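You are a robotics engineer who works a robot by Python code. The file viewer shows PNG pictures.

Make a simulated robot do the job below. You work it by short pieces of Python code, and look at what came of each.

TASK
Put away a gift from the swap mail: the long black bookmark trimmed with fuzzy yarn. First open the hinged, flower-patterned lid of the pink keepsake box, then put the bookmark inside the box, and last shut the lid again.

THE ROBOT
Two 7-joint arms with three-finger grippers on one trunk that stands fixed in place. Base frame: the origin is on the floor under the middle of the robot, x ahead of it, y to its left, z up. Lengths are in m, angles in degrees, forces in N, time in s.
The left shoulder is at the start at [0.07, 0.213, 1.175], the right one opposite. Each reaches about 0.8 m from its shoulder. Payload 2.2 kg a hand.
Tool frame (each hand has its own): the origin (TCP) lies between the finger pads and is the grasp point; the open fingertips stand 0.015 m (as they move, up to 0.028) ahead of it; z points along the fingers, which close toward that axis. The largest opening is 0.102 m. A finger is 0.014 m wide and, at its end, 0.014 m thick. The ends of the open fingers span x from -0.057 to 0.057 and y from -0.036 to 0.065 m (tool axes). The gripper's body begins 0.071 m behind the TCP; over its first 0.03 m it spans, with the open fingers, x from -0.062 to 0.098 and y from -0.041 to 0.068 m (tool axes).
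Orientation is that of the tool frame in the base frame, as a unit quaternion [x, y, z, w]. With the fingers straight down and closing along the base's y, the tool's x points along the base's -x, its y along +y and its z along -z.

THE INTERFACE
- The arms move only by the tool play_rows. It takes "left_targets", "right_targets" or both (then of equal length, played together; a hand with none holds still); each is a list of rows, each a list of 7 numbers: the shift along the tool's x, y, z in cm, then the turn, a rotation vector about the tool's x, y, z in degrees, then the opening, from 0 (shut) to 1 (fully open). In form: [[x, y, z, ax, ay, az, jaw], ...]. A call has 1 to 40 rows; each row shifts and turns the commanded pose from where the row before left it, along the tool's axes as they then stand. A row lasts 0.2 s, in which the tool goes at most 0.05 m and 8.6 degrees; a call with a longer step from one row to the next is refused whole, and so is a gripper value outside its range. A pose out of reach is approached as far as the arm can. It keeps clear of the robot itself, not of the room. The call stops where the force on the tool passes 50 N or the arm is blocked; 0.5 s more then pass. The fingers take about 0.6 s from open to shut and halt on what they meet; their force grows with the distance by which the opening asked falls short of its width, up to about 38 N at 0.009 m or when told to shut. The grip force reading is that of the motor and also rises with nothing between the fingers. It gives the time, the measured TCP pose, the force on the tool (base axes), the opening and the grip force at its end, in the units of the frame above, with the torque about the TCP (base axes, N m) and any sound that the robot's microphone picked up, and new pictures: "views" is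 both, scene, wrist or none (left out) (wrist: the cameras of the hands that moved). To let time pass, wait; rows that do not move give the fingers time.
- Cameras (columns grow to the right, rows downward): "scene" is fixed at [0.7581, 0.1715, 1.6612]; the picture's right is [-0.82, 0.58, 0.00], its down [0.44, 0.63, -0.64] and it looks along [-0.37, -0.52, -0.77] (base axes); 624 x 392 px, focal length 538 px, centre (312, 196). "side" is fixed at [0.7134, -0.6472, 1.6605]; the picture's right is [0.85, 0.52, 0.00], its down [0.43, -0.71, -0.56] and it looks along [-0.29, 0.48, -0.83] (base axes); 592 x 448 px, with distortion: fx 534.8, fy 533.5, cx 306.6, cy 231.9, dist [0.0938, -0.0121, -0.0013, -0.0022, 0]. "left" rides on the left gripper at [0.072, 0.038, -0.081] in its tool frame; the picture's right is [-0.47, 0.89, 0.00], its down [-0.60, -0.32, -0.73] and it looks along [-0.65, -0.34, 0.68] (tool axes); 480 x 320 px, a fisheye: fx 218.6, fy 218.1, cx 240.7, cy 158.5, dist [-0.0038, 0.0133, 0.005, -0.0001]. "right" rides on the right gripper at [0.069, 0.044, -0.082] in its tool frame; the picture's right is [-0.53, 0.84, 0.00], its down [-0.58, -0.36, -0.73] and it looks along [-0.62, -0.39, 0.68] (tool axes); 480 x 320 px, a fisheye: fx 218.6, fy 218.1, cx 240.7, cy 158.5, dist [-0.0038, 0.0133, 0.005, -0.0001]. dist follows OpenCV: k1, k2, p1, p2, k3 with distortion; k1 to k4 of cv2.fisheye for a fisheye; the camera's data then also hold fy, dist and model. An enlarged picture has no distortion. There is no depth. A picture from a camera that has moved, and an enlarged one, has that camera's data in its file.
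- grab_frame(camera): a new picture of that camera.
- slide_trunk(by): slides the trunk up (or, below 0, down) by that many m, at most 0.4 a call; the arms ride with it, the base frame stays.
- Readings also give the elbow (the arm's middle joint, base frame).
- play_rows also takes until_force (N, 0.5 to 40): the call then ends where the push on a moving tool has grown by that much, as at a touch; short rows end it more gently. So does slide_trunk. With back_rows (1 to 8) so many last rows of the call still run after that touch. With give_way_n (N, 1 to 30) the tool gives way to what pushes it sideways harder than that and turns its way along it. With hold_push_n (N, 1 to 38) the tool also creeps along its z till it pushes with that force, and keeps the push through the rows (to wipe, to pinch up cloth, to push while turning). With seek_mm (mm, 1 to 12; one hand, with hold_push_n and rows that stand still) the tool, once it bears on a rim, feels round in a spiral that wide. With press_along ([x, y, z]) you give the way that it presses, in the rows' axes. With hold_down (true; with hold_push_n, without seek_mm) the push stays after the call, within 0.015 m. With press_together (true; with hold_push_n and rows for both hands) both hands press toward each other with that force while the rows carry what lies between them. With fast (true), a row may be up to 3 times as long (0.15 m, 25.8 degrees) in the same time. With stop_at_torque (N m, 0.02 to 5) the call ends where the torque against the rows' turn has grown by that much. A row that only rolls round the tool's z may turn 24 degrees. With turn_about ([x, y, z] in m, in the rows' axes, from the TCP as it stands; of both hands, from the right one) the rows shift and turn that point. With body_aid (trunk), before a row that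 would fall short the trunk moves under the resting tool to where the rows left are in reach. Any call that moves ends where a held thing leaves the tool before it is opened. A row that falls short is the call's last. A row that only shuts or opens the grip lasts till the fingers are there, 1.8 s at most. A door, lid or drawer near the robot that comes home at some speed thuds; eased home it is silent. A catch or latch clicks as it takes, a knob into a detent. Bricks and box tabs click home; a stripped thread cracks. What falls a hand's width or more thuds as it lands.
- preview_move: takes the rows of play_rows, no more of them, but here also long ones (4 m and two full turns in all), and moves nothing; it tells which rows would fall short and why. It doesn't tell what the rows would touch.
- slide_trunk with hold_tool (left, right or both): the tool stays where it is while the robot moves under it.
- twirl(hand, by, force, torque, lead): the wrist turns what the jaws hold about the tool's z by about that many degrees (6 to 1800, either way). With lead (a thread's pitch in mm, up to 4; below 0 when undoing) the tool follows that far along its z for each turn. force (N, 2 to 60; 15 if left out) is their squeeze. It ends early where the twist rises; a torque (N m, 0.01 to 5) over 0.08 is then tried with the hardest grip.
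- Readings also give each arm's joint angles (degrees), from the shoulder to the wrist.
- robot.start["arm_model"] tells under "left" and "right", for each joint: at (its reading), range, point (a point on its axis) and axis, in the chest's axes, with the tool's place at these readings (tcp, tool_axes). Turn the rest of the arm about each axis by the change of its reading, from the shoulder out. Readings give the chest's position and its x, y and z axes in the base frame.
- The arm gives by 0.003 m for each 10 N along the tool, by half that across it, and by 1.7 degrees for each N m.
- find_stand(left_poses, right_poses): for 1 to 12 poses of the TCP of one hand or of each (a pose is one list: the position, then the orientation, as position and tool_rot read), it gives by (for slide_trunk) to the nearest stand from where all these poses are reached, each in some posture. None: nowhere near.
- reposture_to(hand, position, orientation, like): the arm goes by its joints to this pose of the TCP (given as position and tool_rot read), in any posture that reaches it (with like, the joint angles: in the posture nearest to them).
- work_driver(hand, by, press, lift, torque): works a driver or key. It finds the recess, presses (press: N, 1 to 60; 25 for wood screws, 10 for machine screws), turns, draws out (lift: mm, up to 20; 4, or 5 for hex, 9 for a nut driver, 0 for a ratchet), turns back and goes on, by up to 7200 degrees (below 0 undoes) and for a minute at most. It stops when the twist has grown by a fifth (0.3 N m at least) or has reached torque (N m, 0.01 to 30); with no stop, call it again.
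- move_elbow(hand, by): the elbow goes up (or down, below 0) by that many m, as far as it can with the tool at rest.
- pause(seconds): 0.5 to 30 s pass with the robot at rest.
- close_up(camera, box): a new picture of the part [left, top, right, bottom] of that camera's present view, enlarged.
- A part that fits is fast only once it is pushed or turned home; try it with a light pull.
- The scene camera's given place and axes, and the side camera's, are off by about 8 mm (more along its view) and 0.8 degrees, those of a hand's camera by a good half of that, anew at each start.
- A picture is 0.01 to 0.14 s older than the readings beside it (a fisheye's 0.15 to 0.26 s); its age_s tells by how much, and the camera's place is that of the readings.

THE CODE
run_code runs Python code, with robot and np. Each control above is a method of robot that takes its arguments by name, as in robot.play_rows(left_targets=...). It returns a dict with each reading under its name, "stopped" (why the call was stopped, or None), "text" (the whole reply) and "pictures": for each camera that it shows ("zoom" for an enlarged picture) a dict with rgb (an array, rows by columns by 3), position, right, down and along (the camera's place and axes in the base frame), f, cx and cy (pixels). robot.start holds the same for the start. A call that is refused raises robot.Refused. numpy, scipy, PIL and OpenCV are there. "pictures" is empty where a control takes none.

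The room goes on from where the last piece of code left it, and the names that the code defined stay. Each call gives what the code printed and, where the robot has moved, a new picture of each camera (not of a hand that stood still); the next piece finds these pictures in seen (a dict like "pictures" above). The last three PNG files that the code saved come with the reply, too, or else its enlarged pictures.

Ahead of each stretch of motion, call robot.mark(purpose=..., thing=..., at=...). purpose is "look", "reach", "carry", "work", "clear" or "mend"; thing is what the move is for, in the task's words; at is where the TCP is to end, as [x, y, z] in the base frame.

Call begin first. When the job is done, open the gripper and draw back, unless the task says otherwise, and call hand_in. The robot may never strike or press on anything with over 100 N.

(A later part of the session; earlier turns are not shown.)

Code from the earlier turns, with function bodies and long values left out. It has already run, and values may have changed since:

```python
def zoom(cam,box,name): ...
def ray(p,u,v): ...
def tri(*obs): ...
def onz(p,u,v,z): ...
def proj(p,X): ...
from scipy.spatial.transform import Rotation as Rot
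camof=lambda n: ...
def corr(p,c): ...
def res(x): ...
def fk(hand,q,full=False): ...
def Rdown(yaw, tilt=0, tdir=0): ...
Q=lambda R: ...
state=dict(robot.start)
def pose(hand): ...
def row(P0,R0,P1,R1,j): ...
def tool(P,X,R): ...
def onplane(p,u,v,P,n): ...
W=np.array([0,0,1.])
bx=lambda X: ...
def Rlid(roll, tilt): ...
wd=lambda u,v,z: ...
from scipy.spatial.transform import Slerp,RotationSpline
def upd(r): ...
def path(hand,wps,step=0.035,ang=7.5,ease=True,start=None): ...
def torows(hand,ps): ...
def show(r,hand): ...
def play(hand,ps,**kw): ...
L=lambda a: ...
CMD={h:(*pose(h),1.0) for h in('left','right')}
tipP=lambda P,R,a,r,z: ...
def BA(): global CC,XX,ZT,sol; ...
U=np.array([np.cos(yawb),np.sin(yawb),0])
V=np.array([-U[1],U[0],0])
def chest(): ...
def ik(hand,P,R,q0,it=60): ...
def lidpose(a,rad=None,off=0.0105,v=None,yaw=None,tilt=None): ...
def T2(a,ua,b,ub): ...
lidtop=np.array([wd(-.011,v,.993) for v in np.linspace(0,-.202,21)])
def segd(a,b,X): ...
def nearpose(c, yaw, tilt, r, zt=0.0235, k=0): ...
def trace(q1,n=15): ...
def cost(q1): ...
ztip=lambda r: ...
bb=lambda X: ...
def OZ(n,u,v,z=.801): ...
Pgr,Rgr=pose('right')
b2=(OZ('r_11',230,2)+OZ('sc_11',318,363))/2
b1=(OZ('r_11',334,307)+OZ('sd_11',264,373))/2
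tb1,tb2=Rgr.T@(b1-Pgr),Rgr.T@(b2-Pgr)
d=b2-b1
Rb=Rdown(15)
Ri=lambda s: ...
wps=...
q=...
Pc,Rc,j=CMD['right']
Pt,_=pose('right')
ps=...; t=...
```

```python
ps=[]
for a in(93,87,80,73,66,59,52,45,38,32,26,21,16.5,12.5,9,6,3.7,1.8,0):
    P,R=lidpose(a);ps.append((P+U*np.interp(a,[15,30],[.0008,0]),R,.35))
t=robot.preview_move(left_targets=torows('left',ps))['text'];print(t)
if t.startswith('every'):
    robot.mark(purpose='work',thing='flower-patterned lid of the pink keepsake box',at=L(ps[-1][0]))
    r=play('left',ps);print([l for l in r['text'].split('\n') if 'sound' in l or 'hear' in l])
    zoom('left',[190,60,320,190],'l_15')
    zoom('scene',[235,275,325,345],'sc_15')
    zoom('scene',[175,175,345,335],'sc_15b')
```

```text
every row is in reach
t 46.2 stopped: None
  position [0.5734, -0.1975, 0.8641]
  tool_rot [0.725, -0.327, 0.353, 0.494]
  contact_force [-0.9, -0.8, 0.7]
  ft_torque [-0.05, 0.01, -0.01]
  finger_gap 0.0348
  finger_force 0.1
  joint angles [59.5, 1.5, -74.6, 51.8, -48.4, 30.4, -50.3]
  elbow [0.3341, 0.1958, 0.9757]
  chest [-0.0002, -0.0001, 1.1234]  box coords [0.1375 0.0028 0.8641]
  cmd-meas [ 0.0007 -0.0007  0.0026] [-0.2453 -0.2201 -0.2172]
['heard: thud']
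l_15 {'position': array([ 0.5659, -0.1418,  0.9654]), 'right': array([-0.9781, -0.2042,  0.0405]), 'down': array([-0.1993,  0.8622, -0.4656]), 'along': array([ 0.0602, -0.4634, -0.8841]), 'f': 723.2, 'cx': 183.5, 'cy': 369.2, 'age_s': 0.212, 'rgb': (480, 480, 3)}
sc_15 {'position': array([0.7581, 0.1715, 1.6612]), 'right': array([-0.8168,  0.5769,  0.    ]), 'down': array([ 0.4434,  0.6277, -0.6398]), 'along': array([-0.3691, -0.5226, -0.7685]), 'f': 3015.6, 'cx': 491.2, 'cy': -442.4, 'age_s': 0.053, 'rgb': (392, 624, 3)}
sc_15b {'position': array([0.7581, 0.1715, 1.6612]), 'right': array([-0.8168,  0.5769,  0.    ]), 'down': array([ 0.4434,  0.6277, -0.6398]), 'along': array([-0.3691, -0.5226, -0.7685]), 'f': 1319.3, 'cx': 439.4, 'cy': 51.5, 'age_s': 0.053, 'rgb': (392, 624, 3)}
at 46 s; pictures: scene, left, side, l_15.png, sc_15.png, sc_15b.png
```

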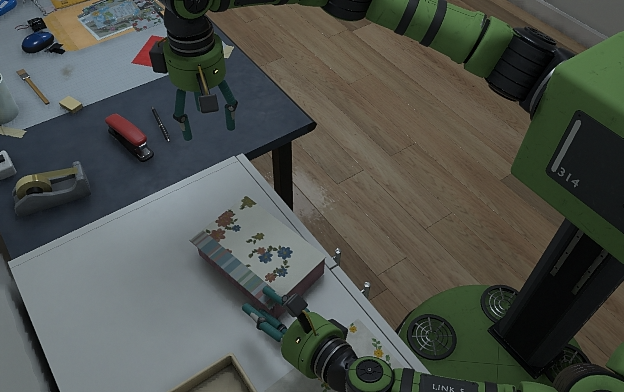

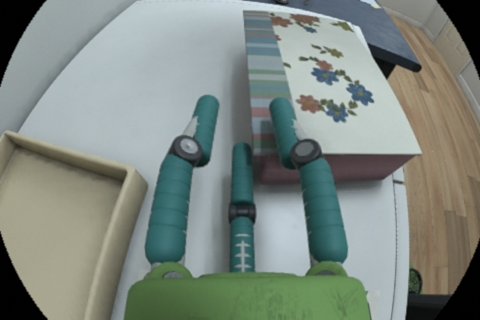

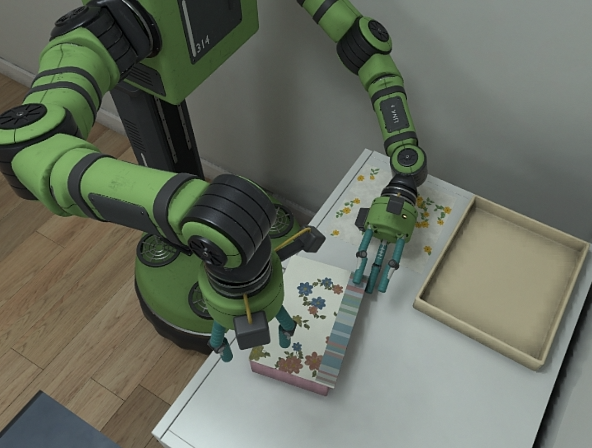

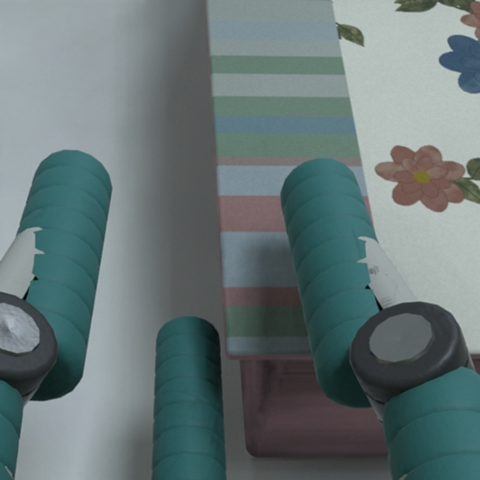

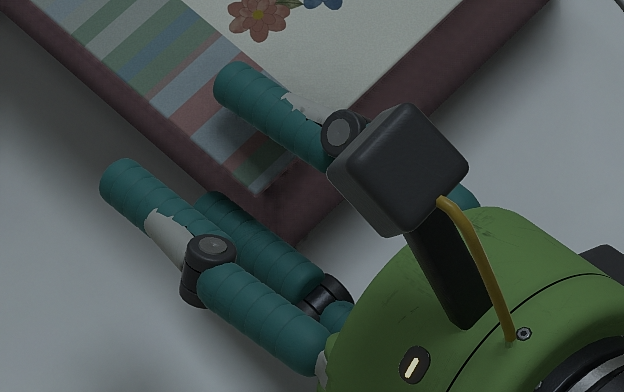

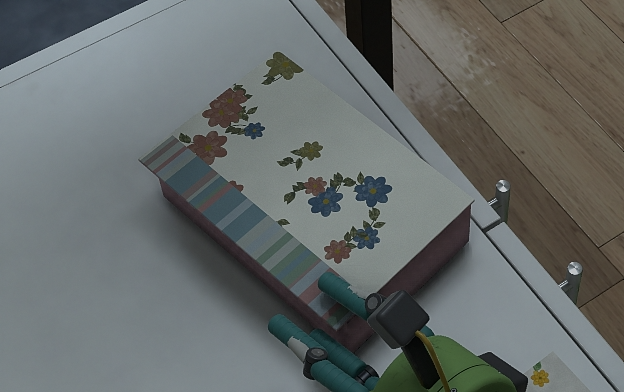

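```python
Pc,Rc,j=CMD['left'];Pend=wd(.125,.105,.975)
robot.mark(purpose='clear',thing='flower-patterned lid of the pink keepsake box',at=L(Pend))
ps=path('left',[(wd(.139,.04,.876),Rc,.35),(wd(.135,.075,.91),Rlid(0,20),.5),(Pend,Rlid(0,30),1.0)],step=.03)
q=state['left_joint angles']
for p_,R_,_ in ps:
    q,e,pts=ik('left',p_,R_,q);print(bx(p_),np.round(q),pts[3])
t=robot.preview_move(left_targets=torows('left',ps))['text'];print(t)
if t.startswith('every') and pts[3][1]<.28:
    r=play('left',ps);print([l for l in r['text'].split('\n') if 'heard' in l])
    zoom('scene',[175,175,345,335],'sc_16')
    zoom('scene',[245,250,345,330],'sc_16c')
    zoom('side',[240,335,350,410],'sd_16c')
```

```text
[0.1389 0.0183 0.8689] [ 59.   5. -75.  56. -49.  30. -49.] [0.3345 0.2116 0.9761]
[0.1388 0.044  0.878 ] [ 61.  11. -77.  64. -49.  28. -45.] [0.3356 0.2437 0.9812]
[0.1367 0.0655 0.8973] [ 66.  17. -83.  72. -51.  26. -36.] [0.3429 0.2738 1.0071]
[0.1335 0.0816 0.9201] [ 74.  21. -89.  79. -53.  24. -26.] [0.3499 0.2947 1.0417]
[0.1298 0.0947 0.9448] [ 82.  24. -95.  84. -55.  24. -17.] [0.3545 0.3077 1.0812]
[0.1266 0.1023 0.965 ] [ 88.  25. -98.  87. -56.  25. -11.] [0.3556 0.3129 1.1107]
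[0.125 0.105 0.975] [ 91.  25. -99.  88. -56.  26.  -8.] [0.3555 0.314  1.1239]
every row is in reach
at 46 s; pictures: scene, side
```

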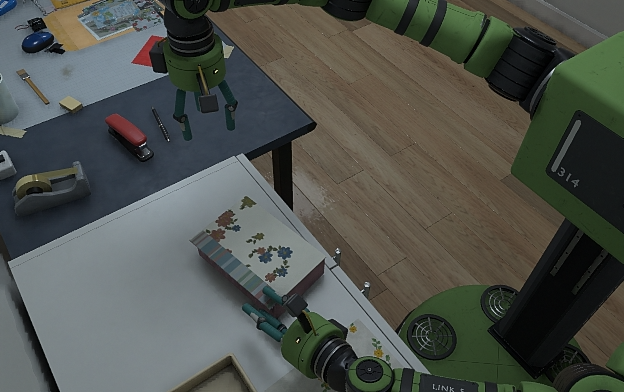

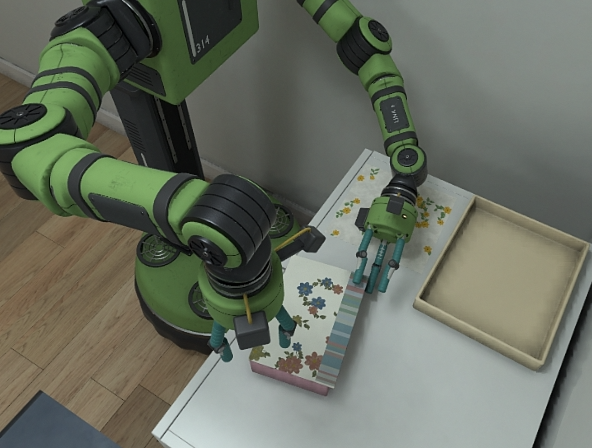

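```python
Pend=wd(.15,.036,.99)
robot.mark(purpose='clear',thing='flower-patterned lid of the pink keepsake box',at=L(Pend))
ps=path('left',[(wd(.144,.028,.875),Rc,.35),(wd(.149,.036,.915),Rlid(0,18),.45),(Pend,Rlid(0,25),1.0)],step=.03)
q=state['left_joint angles'];ey=0
for p_,R_,_ in ps:
    q,e,pts=ik('left',p_,R_,q);print(bx(p_),np.round(q),pts[3]);ey=max(ey,pts[3][1])
t=robot.preview_move(left_targets=torows('left',ps))['text'];print(t)
if t.startswith('every') and ey<.26:
    r=play('left',ps);print([l for l in r['text'].split('\n') if 'heard' in l])
    zoom('scene',[175,175,345,335],'sc_16')
    zoom('scene',[245,250,345,330],'sc_16c')
    zoom('side',[240,335,350,410],'sd_16c')
```

```text
[0.1415 0.0181 0.8694] [ 60.   5. -75.  55. -48.  31. -50.] [0.3349 0.2095 0.9768]
[0.1456 0.0316 0.8831] [ 62.   8. -77.  60. -49.  30. -45.] [0.3399 0.2279 0.9869]
[0.1488 0.0359 0.9109] [ 67.  10. -81.  64. -50.  28. -37.] [0.3503 0.2401 1.0121]
[0.1495 0.036  0.9362] [ 73.  12. -85.  67. -51.  28. -30.] [0.3592 0.2455 1.0398]
[0.1498 0.036  0.9617] [ 79.  12. -88.  69. -52.  28. -23.] [0.3657 0.2477 1.0682]
[0.15   0.036  0.9809] [ 83.  12. -90.  69. -52.  29. -18.] [0.3688 0.2476 1.089 ]
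[0.15  0.036 0.99 ] [ 85.  12. -91.  70. -52.  30. -17.] [0.3698 0.2471 1.0984]
every row is in reach
t 48.1 stopped: None
  position [0.5786, -0.1616, 0.9875]
  tool_rot [0.769, -0.347, 0.31, 0.439]
  contact_force [0.6, 0.3, -0.2]
  ft_torque [0.02, 0.0, 0.0]
  finger_gap 0.1001
  finger_force 0.3
  joint angles [86.0, 12.2, -92.6, 70.0, -50.0, 28.6, -17.7]
  elbow [0.3701, 0.2467, 1.1025]
  chest [-0.0002, -0.0, 1.1238]  box coords [0.1495 0.0371 0.9875]
  cmd-meas [ 0.0007 -0.001   0.0025] [ 0.0791 -0.4329 -0.0465]
[]
sc_16 {'position': array([0.7581, 0.1715, 1.6612]), 'right': array([-0.8168,  0.5769,  0.    ]), 'down': array([ 0.4434,  0.6277, -0.6398]), 'along': array([-0.3691, -0.5226, -0.7685]), 'f': 1319.3, 'cx': 439.4, 'cy': 51.5, 'age_s': 0.081, 'rgb': (392, 624, 3)}
sc_16c {'position': array([0.7581, 0.1715, 1.6612]), 'right': array([-0.8168,  0.5769,  0.    ]), 'down': array([ 0.4434,  0.6277, -0.6398]), 'along': array([-0.3691, -0.5226, -0.7685]), 'f': 2638.7, 'cx': 395.3, 'cy': -264.6, 'age_s': 0.081, 'rgb': (392, 624, 3)}
sd_16c {'position': array([ 0.7134, -0.6472,  1.6605]), 'right': array([0.8534, 0.5212, 0.    ]), 'down': array([ 0.4329, -0.7088, -0.5569]), 'along': array([-0.2903,  0.4753, -0.8306]), 'f': 2890.4, 'cx': 357.8, 'cy': -531.0, 'age_s': 0.065, 'rgb': (450, 592, 3)}
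at 48 s; pictures: scene, left, side, sc_16.png, sc_16c.png, sd_16c.png
```

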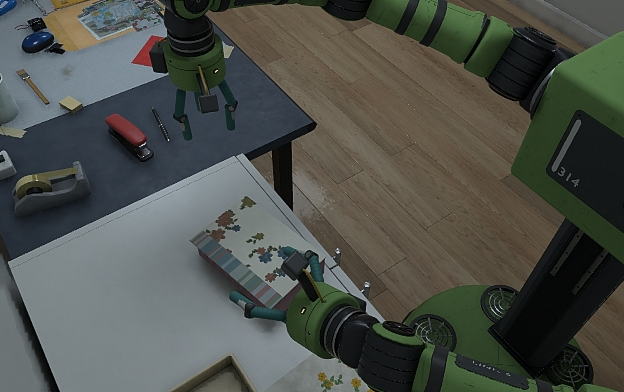

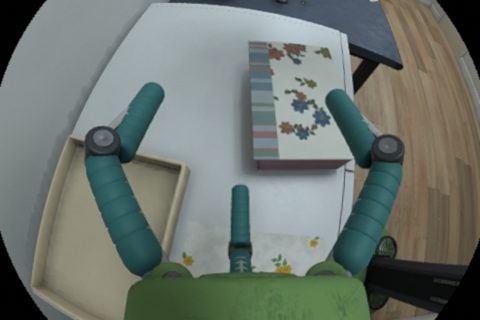

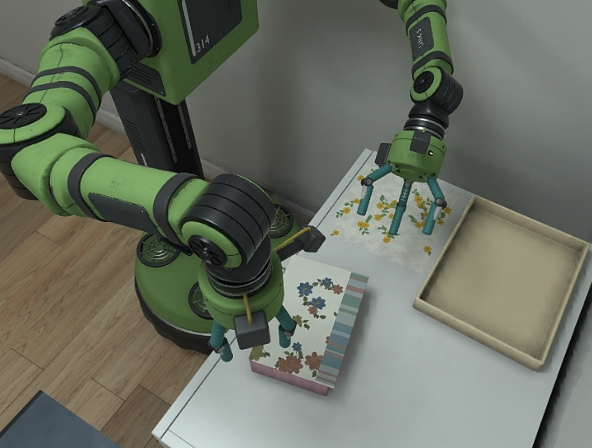

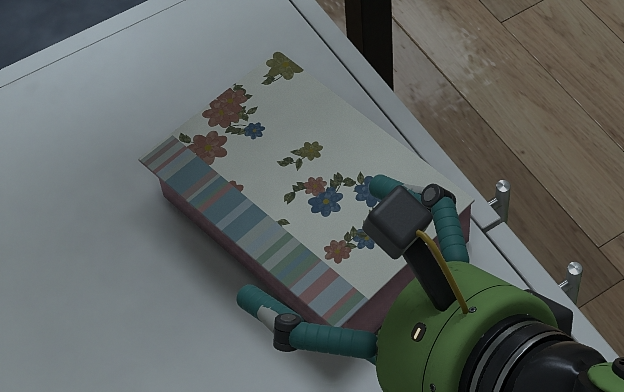

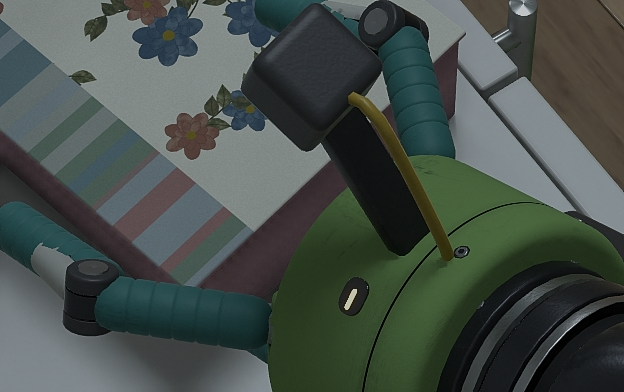

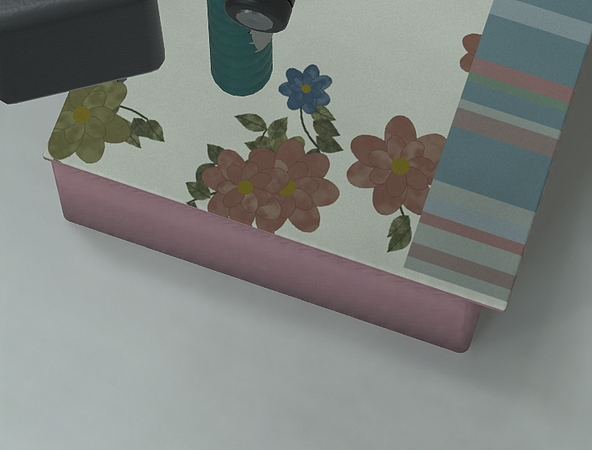

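```python
A2,e=T2('sd_16c',(506,309),'sc_16',(138,159));A1,_=T2('sd_c',(509,314),'sc_box',(137,160));print(A1,A2,e)
print('Ds',OZ('sc_c',240,244,.858),OZ('sc_16c',253,231,.858),'C',OZ('sc_c',458,50,.858),OZ('sc_16c',465,33,.858))
zoom('left',[240,110,360,200],'l_16')
```

```text
[ 0.6135 -0.3978  0.8576] [ 0.6125 -0.3974  0.8587] [0.0002, 0.0002]
Ds [ 0.5442 -0.2058  0.858 ] [ 0.5379 -0.2074  0.858 ] C [ 0.4391 -0.2262  0.858 ] [ 0.4328 -0.2306  0.858 ]
l_16 {'position': array([ 0.5747, -0.1217,  1.0958]), 'right': array([-0.9765, -0.2116,  0.0412]), 'down': array([-0.2139,  0.9271, -0.3077]), 'along': array([ 0.0268, -0.3092, -0.9506]), 'f': 771.3, 'cx': 2.5, 'cy': 254.4, 'age_s': 0.207, 'rgb': (480, 480, 3)}
at 48 s; pictures: l_16.png
```

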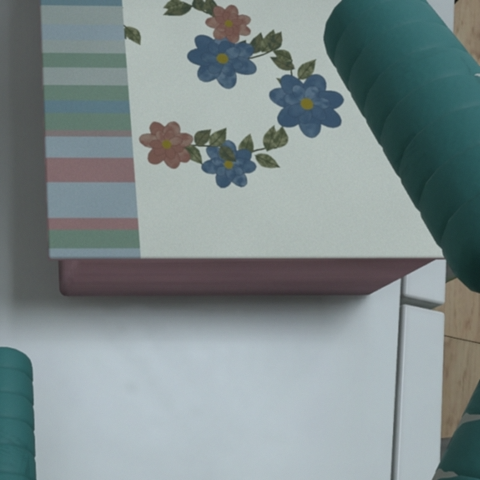

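Request:
hand_in()

```text
Handed in.
```

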